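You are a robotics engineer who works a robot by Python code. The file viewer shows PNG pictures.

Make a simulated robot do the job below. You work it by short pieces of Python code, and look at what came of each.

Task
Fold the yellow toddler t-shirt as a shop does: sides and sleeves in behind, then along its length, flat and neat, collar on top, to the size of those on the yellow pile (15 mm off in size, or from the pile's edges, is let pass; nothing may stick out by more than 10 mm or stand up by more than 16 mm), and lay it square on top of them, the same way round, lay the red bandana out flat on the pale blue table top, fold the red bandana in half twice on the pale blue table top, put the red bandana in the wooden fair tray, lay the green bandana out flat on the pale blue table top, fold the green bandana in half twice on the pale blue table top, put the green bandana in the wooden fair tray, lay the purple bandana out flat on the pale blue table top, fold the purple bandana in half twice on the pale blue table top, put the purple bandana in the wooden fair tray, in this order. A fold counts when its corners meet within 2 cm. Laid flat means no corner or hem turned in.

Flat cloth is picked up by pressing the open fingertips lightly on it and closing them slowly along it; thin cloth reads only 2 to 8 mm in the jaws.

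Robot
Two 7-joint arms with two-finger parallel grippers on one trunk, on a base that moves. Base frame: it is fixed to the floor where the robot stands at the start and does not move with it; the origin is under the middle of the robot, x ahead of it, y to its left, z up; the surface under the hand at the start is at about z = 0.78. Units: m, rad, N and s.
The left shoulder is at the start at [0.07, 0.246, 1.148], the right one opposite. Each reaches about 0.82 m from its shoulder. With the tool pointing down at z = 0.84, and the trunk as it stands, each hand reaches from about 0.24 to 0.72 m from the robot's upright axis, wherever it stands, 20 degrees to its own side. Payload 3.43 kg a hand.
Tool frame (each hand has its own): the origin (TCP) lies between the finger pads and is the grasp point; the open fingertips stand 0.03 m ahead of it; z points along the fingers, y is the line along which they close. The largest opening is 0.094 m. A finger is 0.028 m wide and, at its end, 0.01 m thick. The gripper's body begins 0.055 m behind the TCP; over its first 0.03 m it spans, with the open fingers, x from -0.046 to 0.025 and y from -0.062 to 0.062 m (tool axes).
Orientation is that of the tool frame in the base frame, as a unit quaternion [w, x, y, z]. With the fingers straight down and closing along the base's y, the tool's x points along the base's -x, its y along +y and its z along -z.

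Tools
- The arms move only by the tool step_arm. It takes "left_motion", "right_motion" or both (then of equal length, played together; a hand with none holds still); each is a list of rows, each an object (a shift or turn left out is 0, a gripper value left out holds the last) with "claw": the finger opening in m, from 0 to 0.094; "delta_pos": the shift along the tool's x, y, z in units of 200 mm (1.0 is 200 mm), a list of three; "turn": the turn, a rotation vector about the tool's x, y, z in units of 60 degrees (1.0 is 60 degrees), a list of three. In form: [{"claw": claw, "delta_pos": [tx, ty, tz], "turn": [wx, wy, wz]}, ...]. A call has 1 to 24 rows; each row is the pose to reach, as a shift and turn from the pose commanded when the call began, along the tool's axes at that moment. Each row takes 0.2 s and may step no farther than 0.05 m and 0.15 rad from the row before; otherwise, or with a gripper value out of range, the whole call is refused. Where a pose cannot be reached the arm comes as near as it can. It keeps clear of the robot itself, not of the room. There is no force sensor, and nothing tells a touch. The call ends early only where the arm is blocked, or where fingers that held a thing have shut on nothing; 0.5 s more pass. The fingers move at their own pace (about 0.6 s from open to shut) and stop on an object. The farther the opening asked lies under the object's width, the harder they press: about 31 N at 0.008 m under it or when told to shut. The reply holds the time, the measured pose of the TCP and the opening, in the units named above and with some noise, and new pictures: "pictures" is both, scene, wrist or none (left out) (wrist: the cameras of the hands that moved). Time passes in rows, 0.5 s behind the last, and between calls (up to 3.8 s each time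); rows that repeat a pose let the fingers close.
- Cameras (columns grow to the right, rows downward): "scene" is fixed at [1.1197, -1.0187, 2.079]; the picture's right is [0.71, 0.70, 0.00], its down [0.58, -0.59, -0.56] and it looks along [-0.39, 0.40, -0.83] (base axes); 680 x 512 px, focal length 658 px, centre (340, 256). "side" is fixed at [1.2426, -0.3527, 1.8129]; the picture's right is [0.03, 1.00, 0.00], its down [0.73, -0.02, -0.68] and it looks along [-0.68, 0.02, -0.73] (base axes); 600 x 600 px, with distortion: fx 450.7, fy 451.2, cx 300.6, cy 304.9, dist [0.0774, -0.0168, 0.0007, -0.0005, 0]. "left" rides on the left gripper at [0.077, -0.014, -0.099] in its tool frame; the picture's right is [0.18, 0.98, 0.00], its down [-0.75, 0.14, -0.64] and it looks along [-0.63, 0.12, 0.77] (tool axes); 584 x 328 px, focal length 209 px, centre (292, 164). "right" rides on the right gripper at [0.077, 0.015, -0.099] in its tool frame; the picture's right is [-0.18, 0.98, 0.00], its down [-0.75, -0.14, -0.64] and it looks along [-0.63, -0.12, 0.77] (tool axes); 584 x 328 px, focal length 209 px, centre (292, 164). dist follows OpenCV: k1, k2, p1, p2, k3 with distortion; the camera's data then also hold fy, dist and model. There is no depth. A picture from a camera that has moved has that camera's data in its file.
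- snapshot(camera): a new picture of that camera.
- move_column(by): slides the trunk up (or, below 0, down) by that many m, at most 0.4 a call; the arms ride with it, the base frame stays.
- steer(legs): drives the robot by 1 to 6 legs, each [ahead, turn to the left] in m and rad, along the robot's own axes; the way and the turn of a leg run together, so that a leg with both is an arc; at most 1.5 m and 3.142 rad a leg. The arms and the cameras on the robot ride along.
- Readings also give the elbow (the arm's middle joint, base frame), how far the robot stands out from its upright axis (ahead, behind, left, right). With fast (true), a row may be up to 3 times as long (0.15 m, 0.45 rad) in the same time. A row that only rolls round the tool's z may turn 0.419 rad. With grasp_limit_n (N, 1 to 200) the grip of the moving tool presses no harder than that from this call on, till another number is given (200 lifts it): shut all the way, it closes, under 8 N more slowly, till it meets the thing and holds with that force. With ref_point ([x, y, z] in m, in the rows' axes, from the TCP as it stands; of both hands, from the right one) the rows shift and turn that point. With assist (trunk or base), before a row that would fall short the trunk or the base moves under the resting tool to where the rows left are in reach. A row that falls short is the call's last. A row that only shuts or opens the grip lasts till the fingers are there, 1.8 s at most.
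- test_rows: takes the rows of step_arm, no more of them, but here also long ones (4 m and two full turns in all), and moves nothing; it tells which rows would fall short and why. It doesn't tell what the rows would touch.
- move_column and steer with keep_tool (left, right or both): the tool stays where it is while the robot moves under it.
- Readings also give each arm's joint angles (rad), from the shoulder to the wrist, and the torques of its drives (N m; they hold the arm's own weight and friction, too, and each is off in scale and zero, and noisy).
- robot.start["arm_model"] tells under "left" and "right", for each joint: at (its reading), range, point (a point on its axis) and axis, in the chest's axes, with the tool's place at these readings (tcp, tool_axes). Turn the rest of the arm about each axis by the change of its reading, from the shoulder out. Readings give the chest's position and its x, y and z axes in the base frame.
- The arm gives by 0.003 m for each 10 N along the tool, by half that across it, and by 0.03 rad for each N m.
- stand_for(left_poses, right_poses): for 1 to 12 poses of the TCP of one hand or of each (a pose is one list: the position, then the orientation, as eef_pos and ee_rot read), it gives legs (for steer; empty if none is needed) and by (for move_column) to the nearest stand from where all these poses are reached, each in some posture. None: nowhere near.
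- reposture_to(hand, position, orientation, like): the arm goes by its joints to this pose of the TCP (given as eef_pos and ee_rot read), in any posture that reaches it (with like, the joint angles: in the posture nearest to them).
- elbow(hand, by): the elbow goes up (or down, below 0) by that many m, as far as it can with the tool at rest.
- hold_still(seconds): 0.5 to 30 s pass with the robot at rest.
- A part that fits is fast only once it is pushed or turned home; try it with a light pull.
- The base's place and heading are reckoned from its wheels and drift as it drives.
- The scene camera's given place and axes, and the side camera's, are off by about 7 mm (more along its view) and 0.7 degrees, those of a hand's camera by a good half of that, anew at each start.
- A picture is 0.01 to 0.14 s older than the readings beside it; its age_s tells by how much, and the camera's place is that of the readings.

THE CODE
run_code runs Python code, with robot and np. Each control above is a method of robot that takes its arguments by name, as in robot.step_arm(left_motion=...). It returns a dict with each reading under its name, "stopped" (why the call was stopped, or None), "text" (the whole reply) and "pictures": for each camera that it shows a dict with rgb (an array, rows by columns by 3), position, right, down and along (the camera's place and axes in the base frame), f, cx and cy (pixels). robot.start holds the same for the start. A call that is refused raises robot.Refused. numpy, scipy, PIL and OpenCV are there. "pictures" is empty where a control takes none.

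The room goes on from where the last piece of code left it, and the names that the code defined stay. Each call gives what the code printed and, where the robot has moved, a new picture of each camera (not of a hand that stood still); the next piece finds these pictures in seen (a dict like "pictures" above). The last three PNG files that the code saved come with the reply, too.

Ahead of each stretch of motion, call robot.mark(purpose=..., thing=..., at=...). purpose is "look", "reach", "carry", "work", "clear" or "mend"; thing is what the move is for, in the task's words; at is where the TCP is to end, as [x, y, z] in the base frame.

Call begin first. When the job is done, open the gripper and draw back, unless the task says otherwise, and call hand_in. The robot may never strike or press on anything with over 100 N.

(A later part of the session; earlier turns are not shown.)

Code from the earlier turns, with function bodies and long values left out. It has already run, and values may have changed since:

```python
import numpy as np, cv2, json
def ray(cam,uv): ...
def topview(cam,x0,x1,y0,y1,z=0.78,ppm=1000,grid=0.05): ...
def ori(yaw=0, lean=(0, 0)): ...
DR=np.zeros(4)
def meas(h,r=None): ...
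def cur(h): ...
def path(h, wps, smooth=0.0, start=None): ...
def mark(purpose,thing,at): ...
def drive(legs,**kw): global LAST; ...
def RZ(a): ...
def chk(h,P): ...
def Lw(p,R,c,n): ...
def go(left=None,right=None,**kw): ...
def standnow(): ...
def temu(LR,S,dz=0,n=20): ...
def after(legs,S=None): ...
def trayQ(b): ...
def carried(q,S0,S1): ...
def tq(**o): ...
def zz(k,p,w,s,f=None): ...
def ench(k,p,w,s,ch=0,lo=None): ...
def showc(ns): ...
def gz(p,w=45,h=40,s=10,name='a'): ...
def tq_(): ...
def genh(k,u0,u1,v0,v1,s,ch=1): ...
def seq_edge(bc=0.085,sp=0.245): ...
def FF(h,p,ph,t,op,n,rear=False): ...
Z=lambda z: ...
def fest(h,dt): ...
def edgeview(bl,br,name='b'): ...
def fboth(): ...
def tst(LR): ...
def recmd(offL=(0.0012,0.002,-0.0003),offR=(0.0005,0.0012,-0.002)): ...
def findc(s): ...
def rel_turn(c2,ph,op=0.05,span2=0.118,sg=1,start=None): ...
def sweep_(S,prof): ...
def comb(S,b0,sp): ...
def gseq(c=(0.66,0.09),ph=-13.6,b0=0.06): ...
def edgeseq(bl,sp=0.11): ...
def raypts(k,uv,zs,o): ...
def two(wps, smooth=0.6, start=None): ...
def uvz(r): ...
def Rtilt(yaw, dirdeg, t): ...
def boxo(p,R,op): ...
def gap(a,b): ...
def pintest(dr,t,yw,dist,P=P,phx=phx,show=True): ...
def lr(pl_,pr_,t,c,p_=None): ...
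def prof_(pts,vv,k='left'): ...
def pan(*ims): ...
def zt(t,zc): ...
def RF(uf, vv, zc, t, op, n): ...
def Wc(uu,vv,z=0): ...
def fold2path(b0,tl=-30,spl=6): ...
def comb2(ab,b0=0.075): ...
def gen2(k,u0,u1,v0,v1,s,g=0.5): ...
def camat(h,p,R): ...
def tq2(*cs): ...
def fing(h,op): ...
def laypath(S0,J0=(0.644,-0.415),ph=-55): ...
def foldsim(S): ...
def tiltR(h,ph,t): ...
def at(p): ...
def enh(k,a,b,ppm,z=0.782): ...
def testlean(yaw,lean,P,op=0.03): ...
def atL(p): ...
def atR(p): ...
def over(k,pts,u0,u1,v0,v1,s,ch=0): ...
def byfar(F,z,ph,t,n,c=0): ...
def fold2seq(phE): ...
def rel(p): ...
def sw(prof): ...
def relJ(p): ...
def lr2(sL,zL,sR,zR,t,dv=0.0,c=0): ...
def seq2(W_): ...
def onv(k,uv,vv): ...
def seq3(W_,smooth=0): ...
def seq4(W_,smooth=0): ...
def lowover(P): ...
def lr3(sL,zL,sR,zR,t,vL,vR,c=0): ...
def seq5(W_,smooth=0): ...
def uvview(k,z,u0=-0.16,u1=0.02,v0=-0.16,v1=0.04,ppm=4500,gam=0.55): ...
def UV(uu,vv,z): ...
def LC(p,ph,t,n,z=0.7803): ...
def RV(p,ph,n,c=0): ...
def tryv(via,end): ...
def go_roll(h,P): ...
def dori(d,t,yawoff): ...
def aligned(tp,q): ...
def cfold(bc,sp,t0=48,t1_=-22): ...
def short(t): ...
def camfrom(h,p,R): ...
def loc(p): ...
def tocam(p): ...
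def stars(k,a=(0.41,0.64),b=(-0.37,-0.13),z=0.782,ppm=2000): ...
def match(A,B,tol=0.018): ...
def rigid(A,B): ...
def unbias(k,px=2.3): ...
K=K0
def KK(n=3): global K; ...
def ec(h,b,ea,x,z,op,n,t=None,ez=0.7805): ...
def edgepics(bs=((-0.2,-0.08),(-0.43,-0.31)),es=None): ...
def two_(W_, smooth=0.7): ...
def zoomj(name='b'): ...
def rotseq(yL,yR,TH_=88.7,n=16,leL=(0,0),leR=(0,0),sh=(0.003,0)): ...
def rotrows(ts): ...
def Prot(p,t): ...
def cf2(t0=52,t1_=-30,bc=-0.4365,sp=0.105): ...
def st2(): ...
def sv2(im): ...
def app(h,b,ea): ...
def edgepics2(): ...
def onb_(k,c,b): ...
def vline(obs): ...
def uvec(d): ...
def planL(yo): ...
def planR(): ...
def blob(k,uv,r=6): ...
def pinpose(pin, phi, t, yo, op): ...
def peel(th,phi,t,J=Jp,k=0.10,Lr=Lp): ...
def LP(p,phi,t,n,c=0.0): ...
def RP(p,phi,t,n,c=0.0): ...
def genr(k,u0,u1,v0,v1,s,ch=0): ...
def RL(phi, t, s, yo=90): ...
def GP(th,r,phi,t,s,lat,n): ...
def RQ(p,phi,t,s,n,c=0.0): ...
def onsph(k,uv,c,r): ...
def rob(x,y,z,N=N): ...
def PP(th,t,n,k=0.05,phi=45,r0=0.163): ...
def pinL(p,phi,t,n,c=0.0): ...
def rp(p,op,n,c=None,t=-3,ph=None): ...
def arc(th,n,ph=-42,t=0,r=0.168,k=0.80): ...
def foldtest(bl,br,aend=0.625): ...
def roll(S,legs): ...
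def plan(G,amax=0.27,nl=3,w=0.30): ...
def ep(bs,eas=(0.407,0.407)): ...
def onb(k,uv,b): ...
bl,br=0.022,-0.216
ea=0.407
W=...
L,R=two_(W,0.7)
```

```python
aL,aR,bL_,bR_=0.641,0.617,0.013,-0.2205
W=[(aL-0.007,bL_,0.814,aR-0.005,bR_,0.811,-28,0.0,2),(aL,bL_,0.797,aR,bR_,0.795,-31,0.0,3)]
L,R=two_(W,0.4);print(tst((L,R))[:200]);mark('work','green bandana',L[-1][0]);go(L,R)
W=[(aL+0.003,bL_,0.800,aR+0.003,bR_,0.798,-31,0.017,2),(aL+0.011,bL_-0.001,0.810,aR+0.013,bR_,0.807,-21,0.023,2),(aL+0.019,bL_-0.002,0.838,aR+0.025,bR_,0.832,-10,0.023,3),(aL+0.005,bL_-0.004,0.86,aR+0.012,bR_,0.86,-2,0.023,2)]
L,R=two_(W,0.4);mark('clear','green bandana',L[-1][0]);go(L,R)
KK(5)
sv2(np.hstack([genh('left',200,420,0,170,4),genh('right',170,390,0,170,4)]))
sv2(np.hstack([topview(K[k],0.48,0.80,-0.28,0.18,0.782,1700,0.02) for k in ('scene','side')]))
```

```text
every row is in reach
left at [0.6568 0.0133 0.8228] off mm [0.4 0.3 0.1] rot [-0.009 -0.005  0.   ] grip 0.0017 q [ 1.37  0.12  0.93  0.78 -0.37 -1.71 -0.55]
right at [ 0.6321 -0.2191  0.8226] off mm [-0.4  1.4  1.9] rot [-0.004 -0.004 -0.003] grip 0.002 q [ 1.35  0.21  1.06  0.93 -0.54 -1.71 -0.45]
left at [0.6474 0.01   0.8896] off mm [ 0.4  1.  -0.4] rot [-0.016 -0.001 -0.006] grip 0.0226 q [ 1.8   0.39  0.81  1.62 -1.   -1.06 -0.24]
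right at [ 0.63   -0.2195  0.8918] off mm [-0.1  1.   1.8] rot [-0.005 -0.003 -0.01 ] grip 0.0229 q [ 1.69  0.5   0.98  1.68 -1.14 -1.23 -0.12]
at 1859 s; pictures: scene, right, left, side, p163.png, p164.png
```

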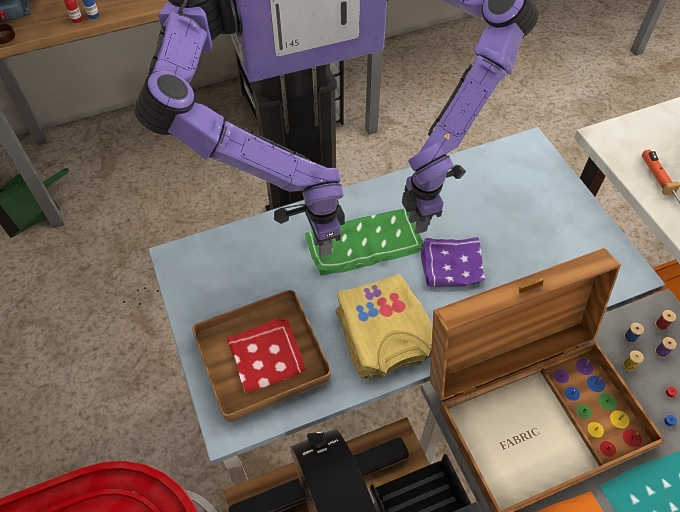

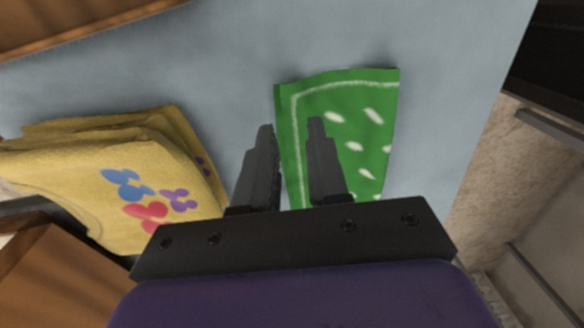

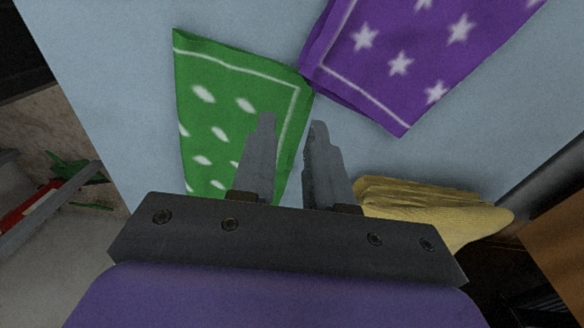

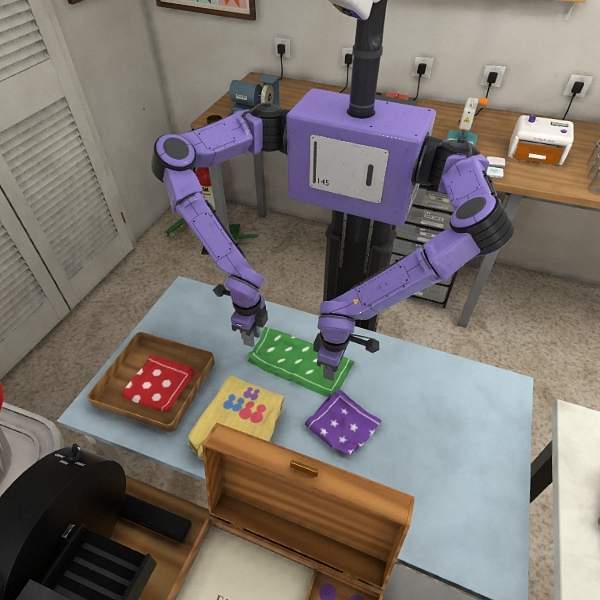

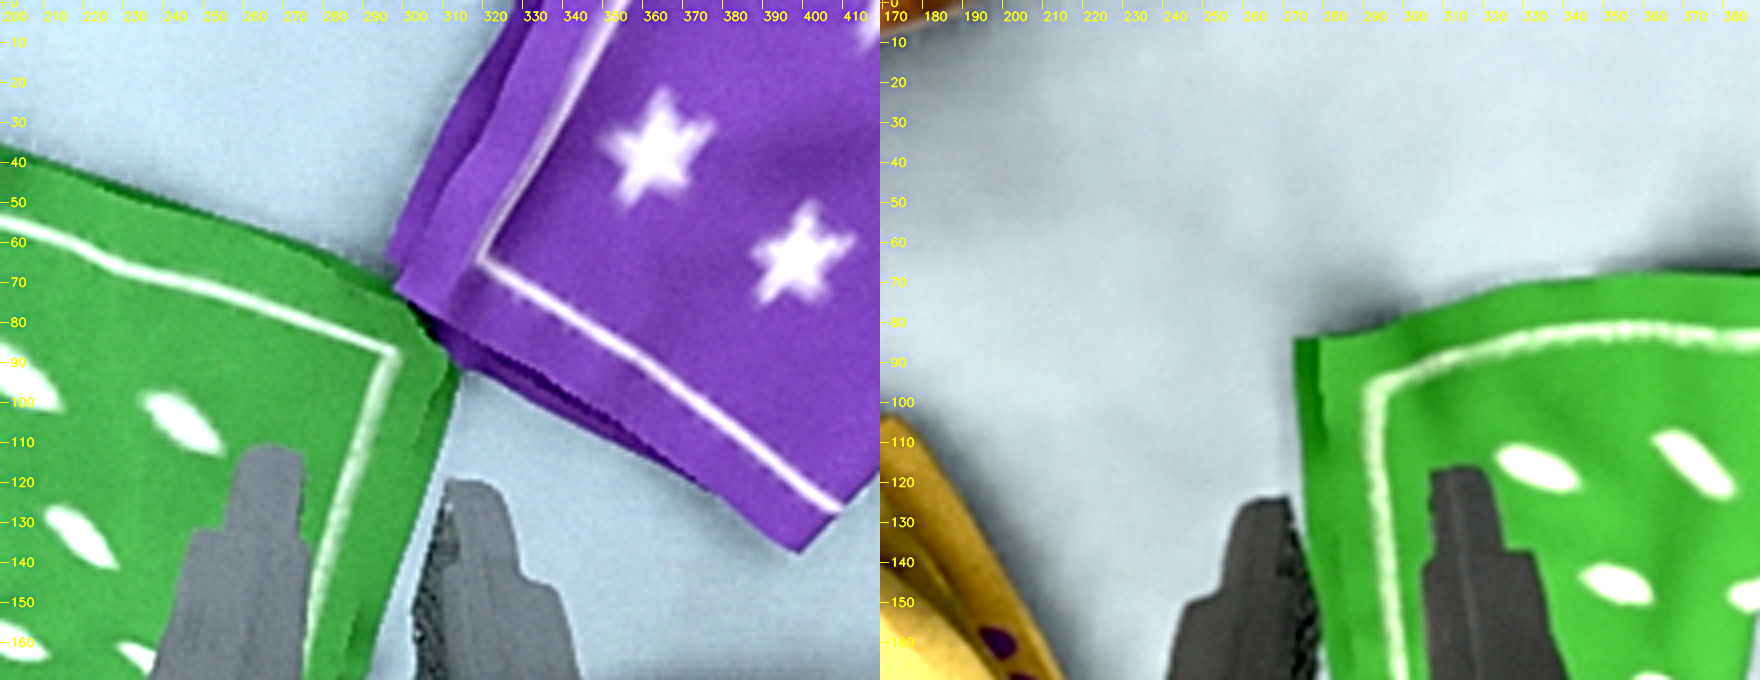

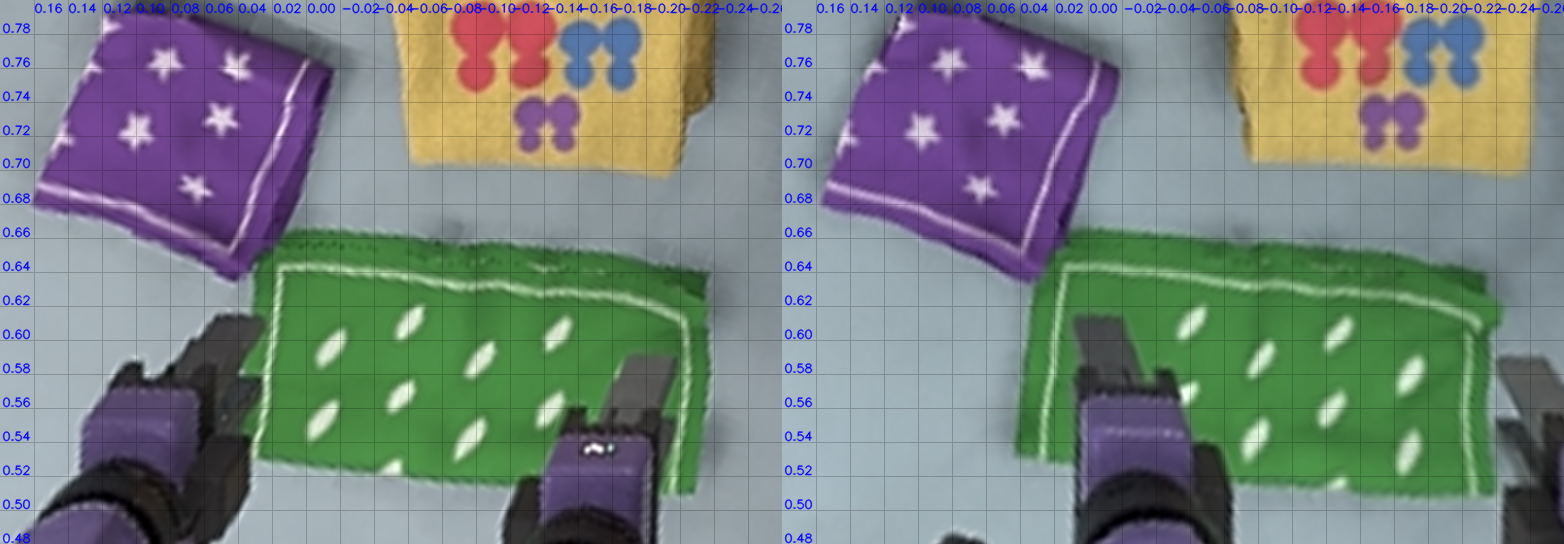

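```python
Jg=np.array([0.662,0.033,0]);ROT=-85.3;SH=np.array([-0.009,0.0,0])
PL0=np.array([0.592,-0.025,0]);PR0=np.array([0.580,-0.178,0])
def sw(p,x): return Jg+RZ(ROT*x)@(p-Jg)+SH*x**2
def swing(yl,yr,n=18,ll=(0,0),lr=(0,0)):
    s=(1-np.cos(np.linspace(0,np.pi,n+1)))/2*0.5+np.linspace(0,1,n+1)*0.5
    L=[Lw(PL0+Z(0.80),ori(yl,ll),0.0,7),Lw(PL0+Z(0.7785),ori(yl,ll),0.0,3),Lw(PL0+Z(0.7785),ori(yl,ll),0.0,1)]+[Lw(sw(PL0,x)+Z(0.7785),ori(yl+ROT*x,ll),0.0,1) for x in s[1:]]
    R=[Lw(PR0+Z(0.80),ori(yr,lr),0.0,7),Lw(PR0+Z(0.777),ori(yr,lr),0.0,3),Lw(PR0+Z(0.777),ori(yr,lr),0.0,1)]+[Lw(sw(PR0,x)+Z(0.777),ori(yr+ROT*x,lr),0.0,1) for x in s[1:]]
    return path('left',L,0),path('right',R,0)
for yl,yr in[(-50,95),(-70,110),(-40,130),(-90,90)]:
    LR=swing(yl,yr);print(yl,yr,min(gap(l,r) for l,r in list(zip(*LR))[7:]),temu((LR[0][7:],LR[1][7:]),(0.145,0.095,0),0,20)[:200])
F2=foldtest(0.152,0.045)
for S in[(0.145,0.095,0),(0.15,0.098,0),(0.135,0.098,0)]:print(S,temu((F2[0][1:],F2[1][1:]),S,0,24)[:200])
legs=plan(np.array([0.145,0.097,0]),amax=0.18)
```

```text
-50 95 0.032 every row is in reach
-70 110 0.048 every row is in reach
-40 130 0.011 every row is in reach
-90 90 0.061 every row is in reach
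(0.145, 0.095, 0) every row is in reach
(0.15, 0.098, 0) every row is in reach
(0.135, 0.098, 0) every row is in reach
[[ 0.033 -1.111]
 [-0.323  0.203]
 [ 0.152  0.925]] [ 0.145  0.097 -0.008] a [0.01 0.18] h [-65.  -0.]
at 1859 s; pictures: scene, side
```

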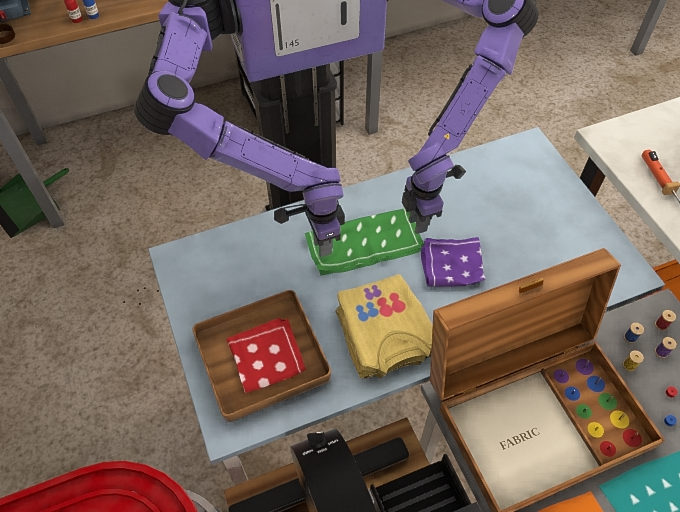

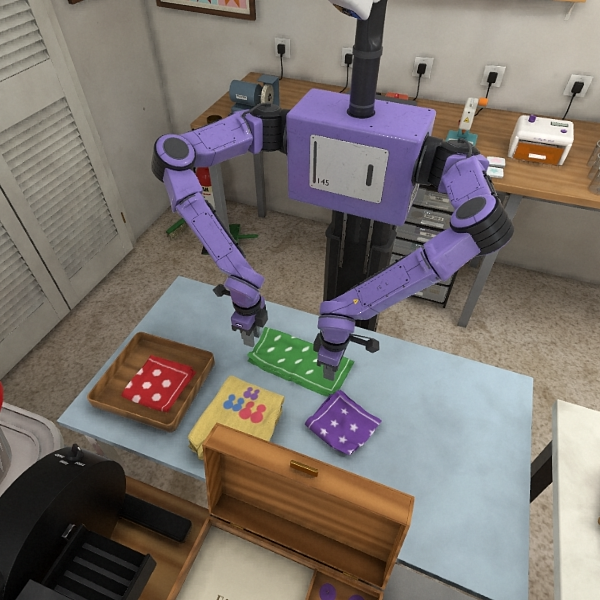

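```python
mark('reach','green bandana',(0.59,-0.1,0.83));drive(legs);print(standnow())
L=path('left',[Lw(PL0+Z(0.812),ori(-80),0.0,9)],0.6);R=path('right',[Lw(PR0+Z(0.812),ori(100),0.0,9)],0.6)
print(tst((L,R))[:200],min(gap(l,r) for l,r in zip(L,R)));go(L,R)
KK(4)
sv2(np.hstack([topview(K[k],0.48,0.80,-0.28,0.18,0.784,1700,0.02) for k in ('left','right')]))
sv2(np.hstack([topview(K[k],0.48,0.80,-0.28,0.18,0.784,1700,0.02) for k in ('scene','side')]))
```

```text
[0.1707, 0.0365, -0.413] [0.55, 0.27, 0.41, 0.44]
left at [0.6409 0.2064 0.8903] off mm [0.9 1.2 0.1] rot [-0.016 -0.001 -0.005] grip 0.0226 q [ 1.8   0.39  0.81  1.62 -1.   -1.06 -0.25]
right at [ 0.6269 -0.023   0.8926] off mm [0.7 1.5 2.4] rot [-0.005 -0.003 -0.01 ] grip 0.0229 q [ 1.69  0.49  0.98  1.68 -1.14 -1.23 -0.12]
[ 0.14809883  0.09283159 -0.17075336  1.2375    ]
every row is in reach 0.057
left at [ 0.5915 -0.0241  0.8456] off mm [-0.5  0.9  3.6] rot [-0.018  0.001 -0.011] grip 0.0 q [ 1.6  -0.28  0.86  1.16 -0.91 -1.08  0.18]
right at [ 0.5799 -0.1763  0.8448] off mm [-0.1  1.7  2.8] rot [-0.005 -0.002 -0.007] grip 0.0 q [ 1.7   0.94  0.81  1.89 -1.44 -1.08 -0.48]
at 1869 s; pictures: scene, right, left, side, p165.png, p166.png
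```

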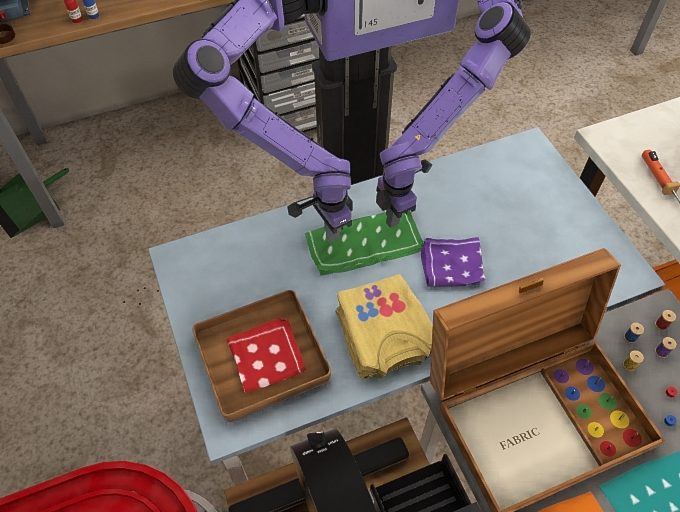

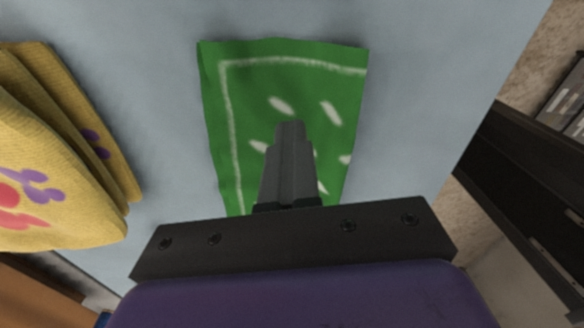

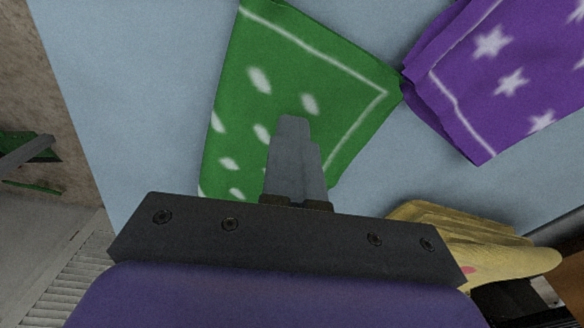

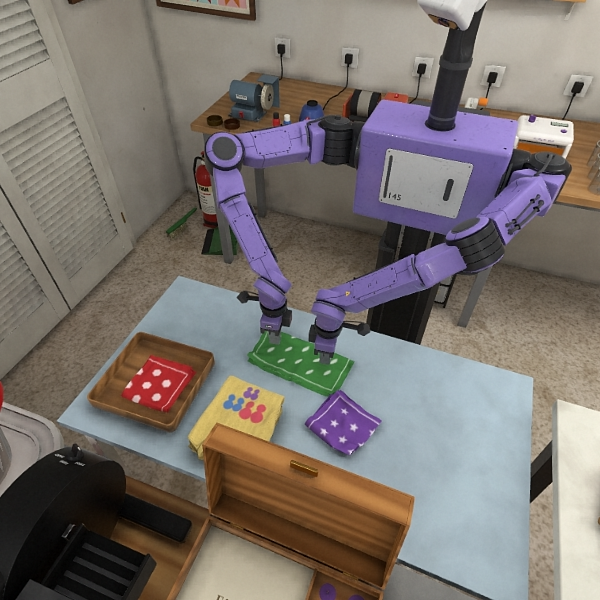

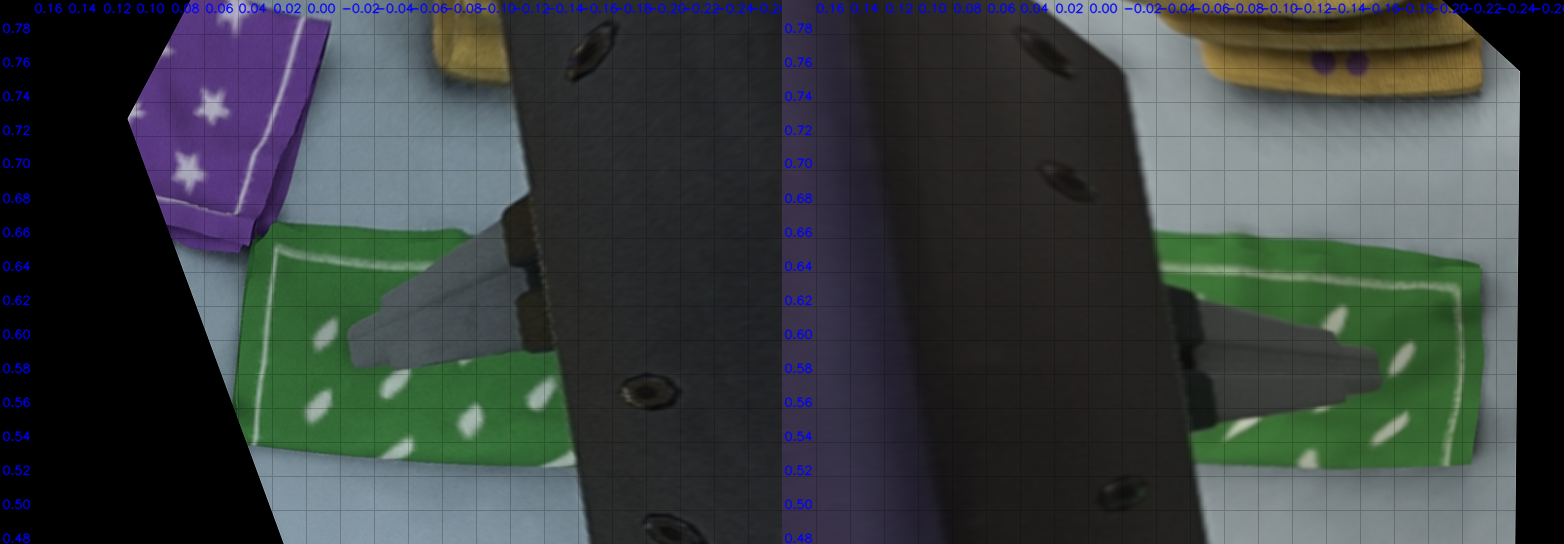

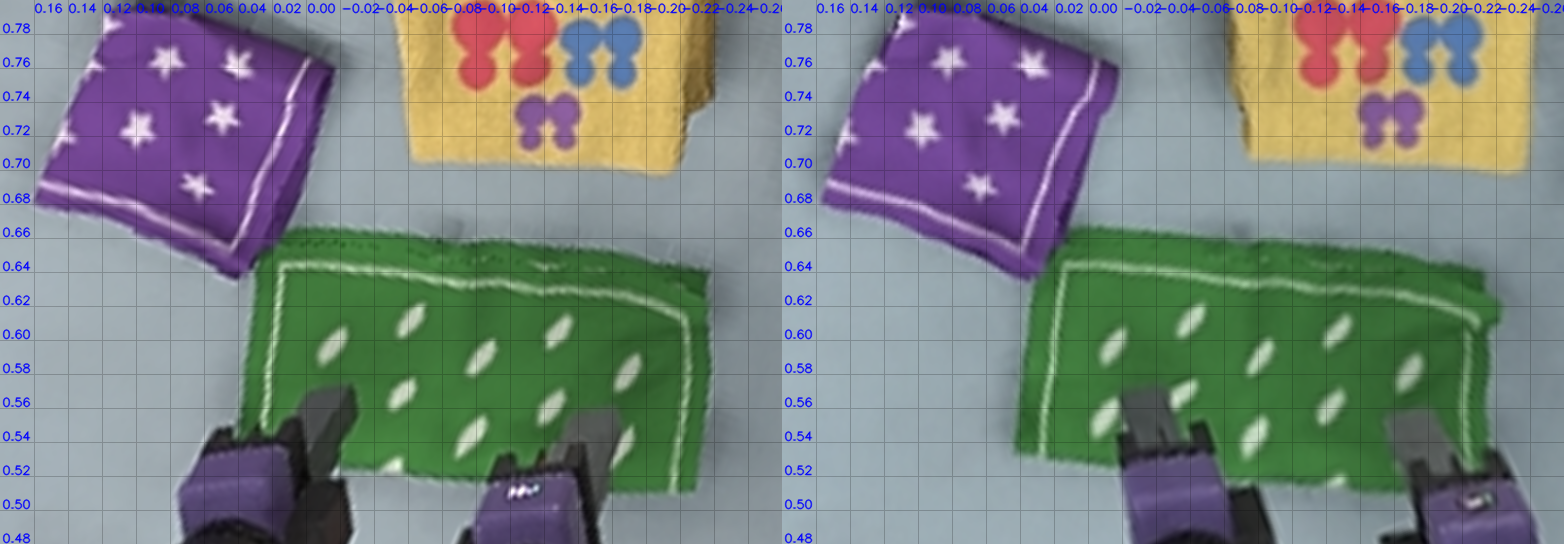

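```python
DR[0]-=0.007;DR[1]-=0.004
KK(6);sv2(genh('left',360,470,30,130,10))
n=18;s=(1-np.cos(np.linspace(0,np.pi,n+1)))/2*0.5+np.linspace(0,1,n+1)*0.5
zl,zr=0.7765,0.776
L=path('left',[Lw(PL0+Z(0.79),ori(-80),0.0,2),Lw(PL0+Z(zl),ori(-80),0.0,2)]);R=path('right',[Lw(PR0+Z(0.79),ori(100),0.0,2),Lw(PR0+Z(zr),ori(100),0.0,2)])
mark('work','green bandana',sw(PL0,1)+Z(0.81));go(L,R)
zl+=np.clip(0.0045-(meas('left')[0][2]-cur('left')[0][2]),-0.002,0.002)*-1*0
L=path('left',[Lw(sw(PL0,x)+Z(zl),ori(-80+ROT*x),0.0,1) for x in s[1:]]);R=path('right',[Lw(sw(PR0,x)+Z(zr),ori(100+ROT*x),0.0,1) for x in s[1:]])
print(tst((L,R))[:200],min(gap(l,r) for l,r in zip(L,R)))
go(L,R)
KK(3)
sv2(np.hstack([topview(K[k],0.34,0.82,-0.10,0.26,0.784,1900,0.02) for k in ('scene','side')]))
sv2(np.vstack([cv2.resize(K[k]['rgb'][:220,60:560],None,fx=2.4,fy=2.4,interpolation=cv2.INTER_CUBIC) for k in ('left','right')]))
```

```text
left at [ 0.5917 -0.0251  0.8115] off mm [-0.3 -0.1  5. ] rot [-0.017 -0.002 -0.011] grip 0.0 q [ 1.5  -0.3   0.82  1.03 -0.92 -1.05  0.12]
right at [ 0.5798 -0.1765  0.8101] off mm [-0.2  1.5  4.1] rot [-0.005 -0.004 -0.008] grip 0.0 q [ 1.59  0.87  0.84  1.78 -1.48 -1.01 -0.5 ]
every row is in reach 0.057
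left at [0.5891 0.0973 0.8114] off mm [-0.3 -0.8  4.9] rot [-0.019 -0.    -0.005] grip 0.0 q [ 1.53  0.14  0.91  1.47 -1.26 -1.03 -1.28]
right at [0.4369 0.1006 0.8107] off mm [0.9 3.1 4.7] rot [-0.006 -0.    -0.003] grip 0.0 q [ 1.33  0.21  1.06  1.88 -1.62 -1.35  1.95]
at 1875 s; pictures: scene, right, left, side, p167.png, p168.png, p169.png
```

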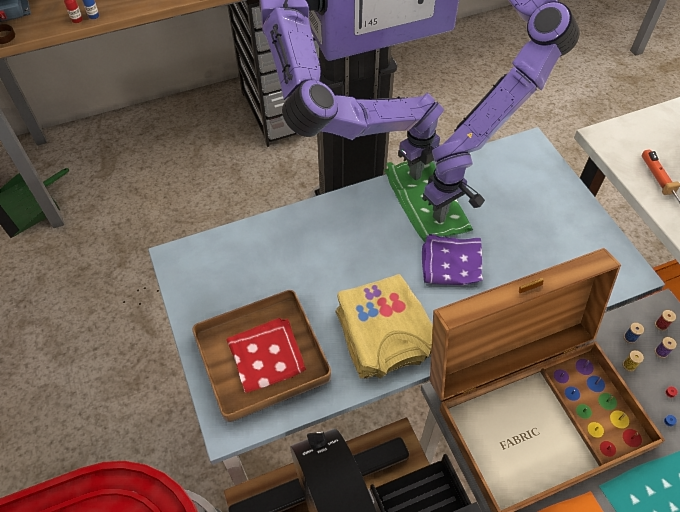

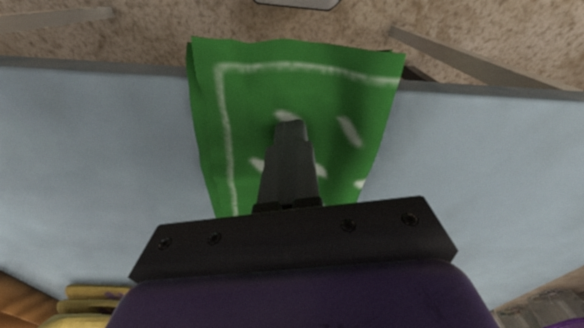

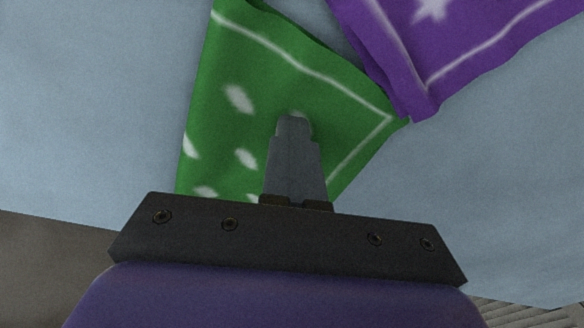

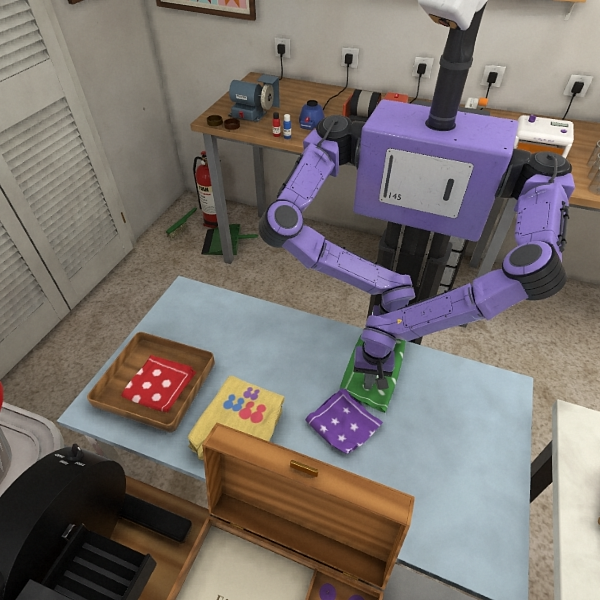

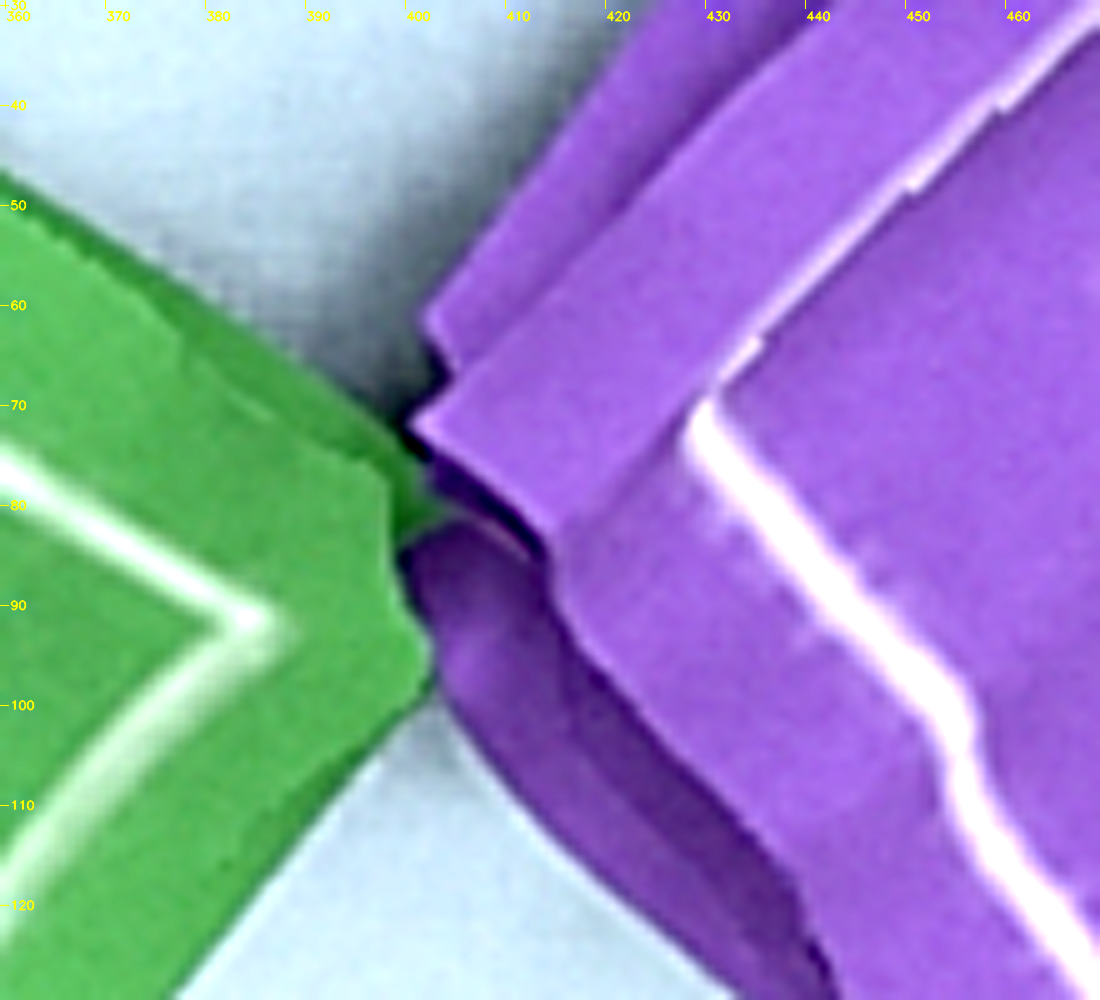

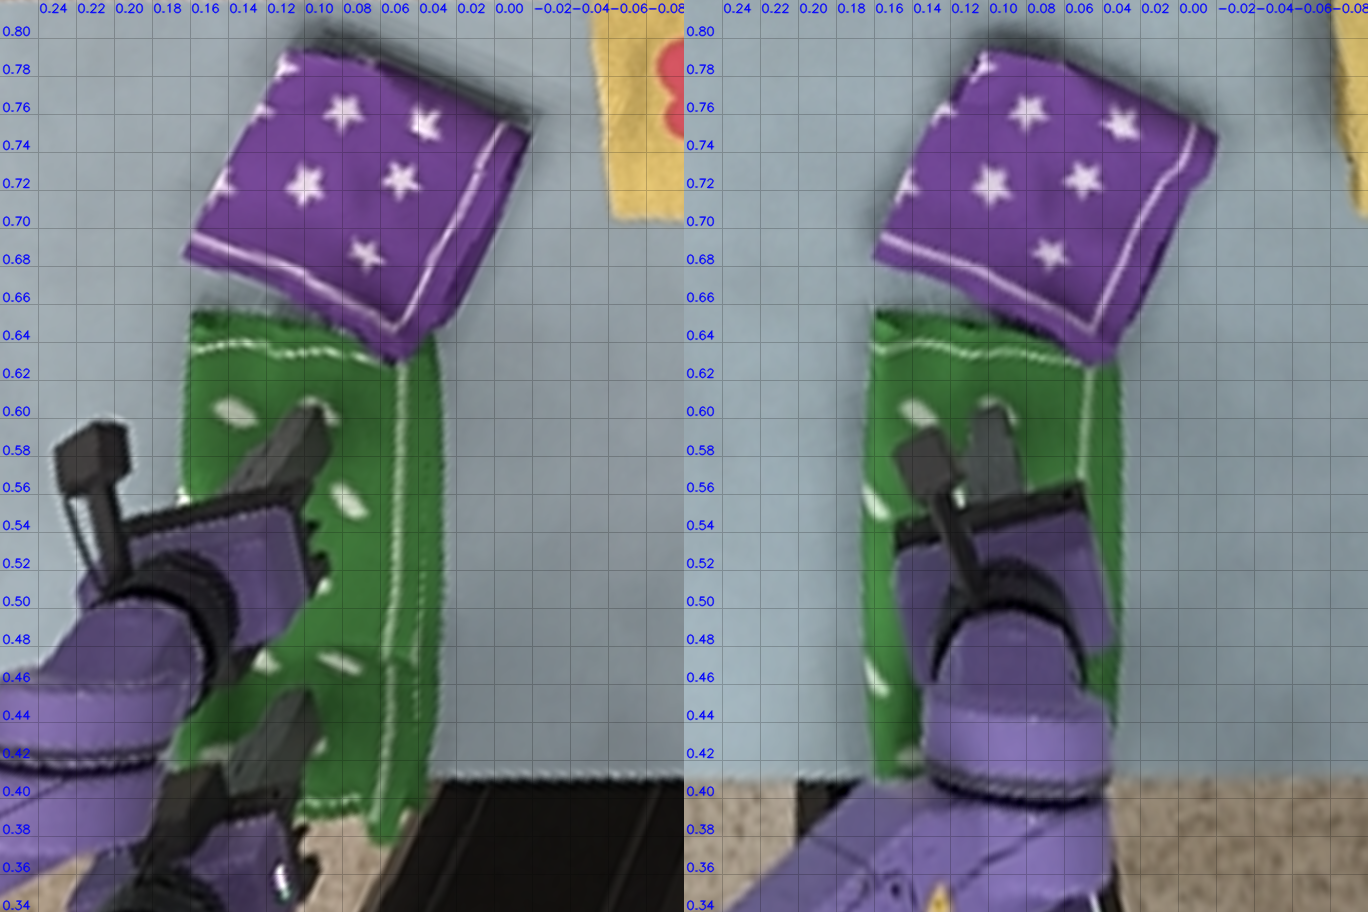

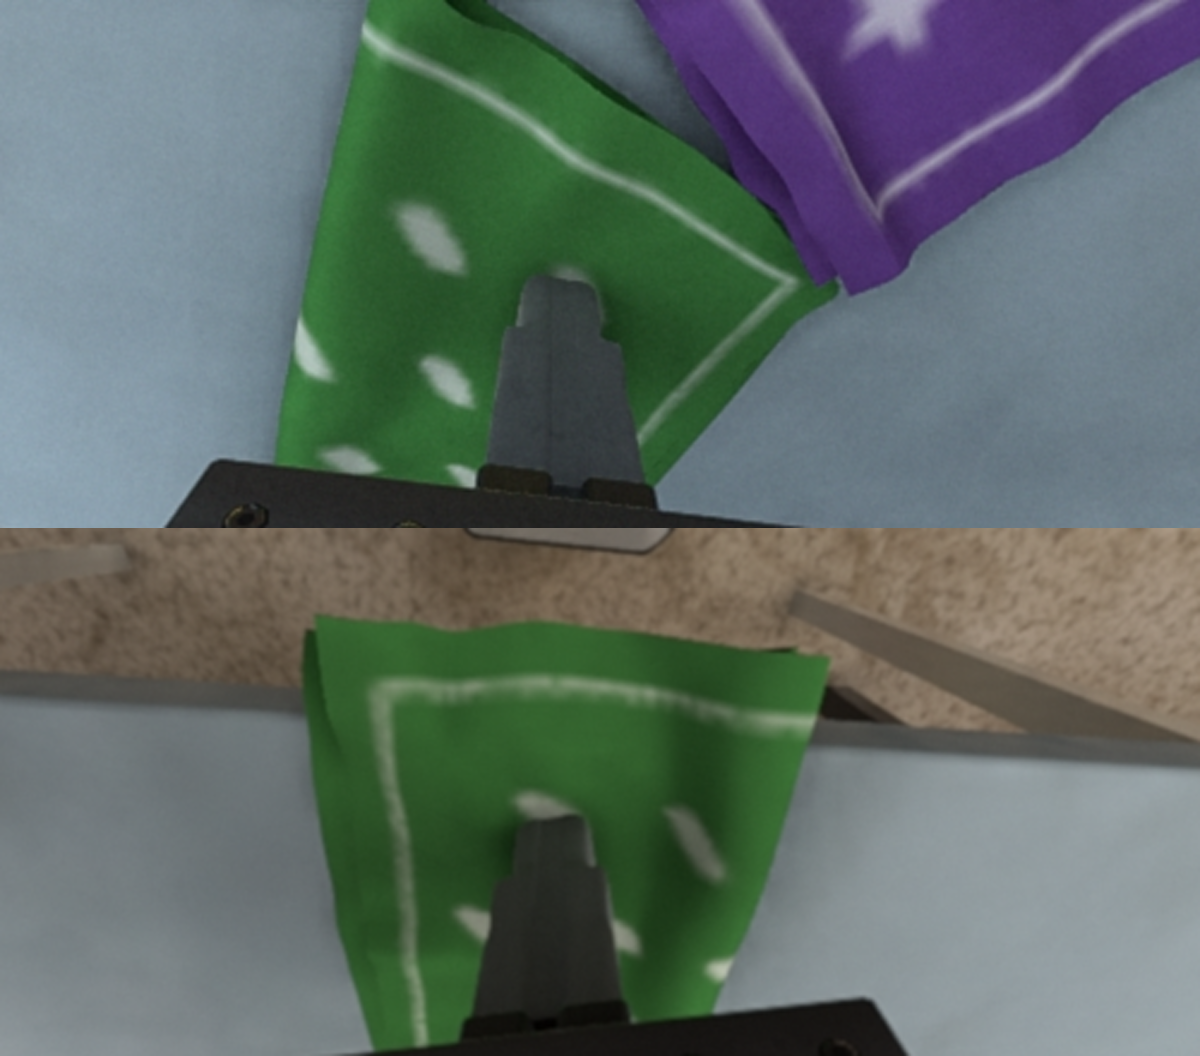

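```python
bl,br=0.158,0.050
pl=meas('left')[0];pr=meas('right')[0]
L=path('left',[Lw(np.array([0.589,0.105,0.815]),ori(-163),0.0,2),Lw(np.array([0.565,0.175,0.83]),ori(-120),0.02,6),Lw(np.array([0.47,0.168,0.822]),tiltR('left',0,14),0.04,5),Lw(np.array([0.40,bl+0.002,0.815]),tiltR('left',0,42),0.06,4),ec('left',bl,0.407,-0.048,0.0,0.07,3,t=53),ec('left',bl,0.407,-0.038,-0.030,0.07,3)],0.6)
R=path('right',[Lw(np.array([0.437,0.092,0.815]),ori(17),0.0,2),Lw(np.array([0.45,0.025,0.83]),ori(60),0.02,6),Lw(np.array([0.45,0.035,0.822]),tiltR('right',0,14),0.04,5),Lw(np.array([0.40,br-0.002,0.815]),tiltR('right',0,42),0.06,4),ec('right',br,0.407,-0.048,0.0,0.07,3,t=53),ec('right',br,0.407,-0.038,-0.030,0.07,3)],0.6)
r=tst((L,R));print(r[:300],chk('left',L),chk('right',R),[gap(l,r_) for l,r_ in zip(L,R)][::2])
if r.startswith('every'):
    mark('reach','green bandana',L[-1][0]);go(L,R)
    KK(4);ep((bl,br))
    sv2(np.hstack([topview(K[k],0.34,0.82,-0.10,0.26,0.784,1900,0.02) for k in ('scene','side')]))
```

```text
every row is in reach [0.021 0.125] [0.02  0.125] [0.057, 0.056, 0.063, 0.083, 0.081, 0.057, 0.042, 0.032, 0.021, 0.017, 0.016, 0.016]
left at [0.3659 0.159  0.797 ] off mm [1.4 1.  0.6] rot [-0.019 -0.001 -0.008] grip 0.0699 q [ 1.17 -0.18  0.45  2.06 -1.89 -2.51  2.26]
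right at [0.3665 0.0542 0.7978] off mm [2.  4.2 1.4] rot [-0.003 -0.003 -0.01 ] grip 0.0702 q [ 1.01 -0.04  0.63  1.98 -2.01 -2.59  2.03]
at 1880 s; pictures: scene, right, left, side, p170.png, p171.png
```

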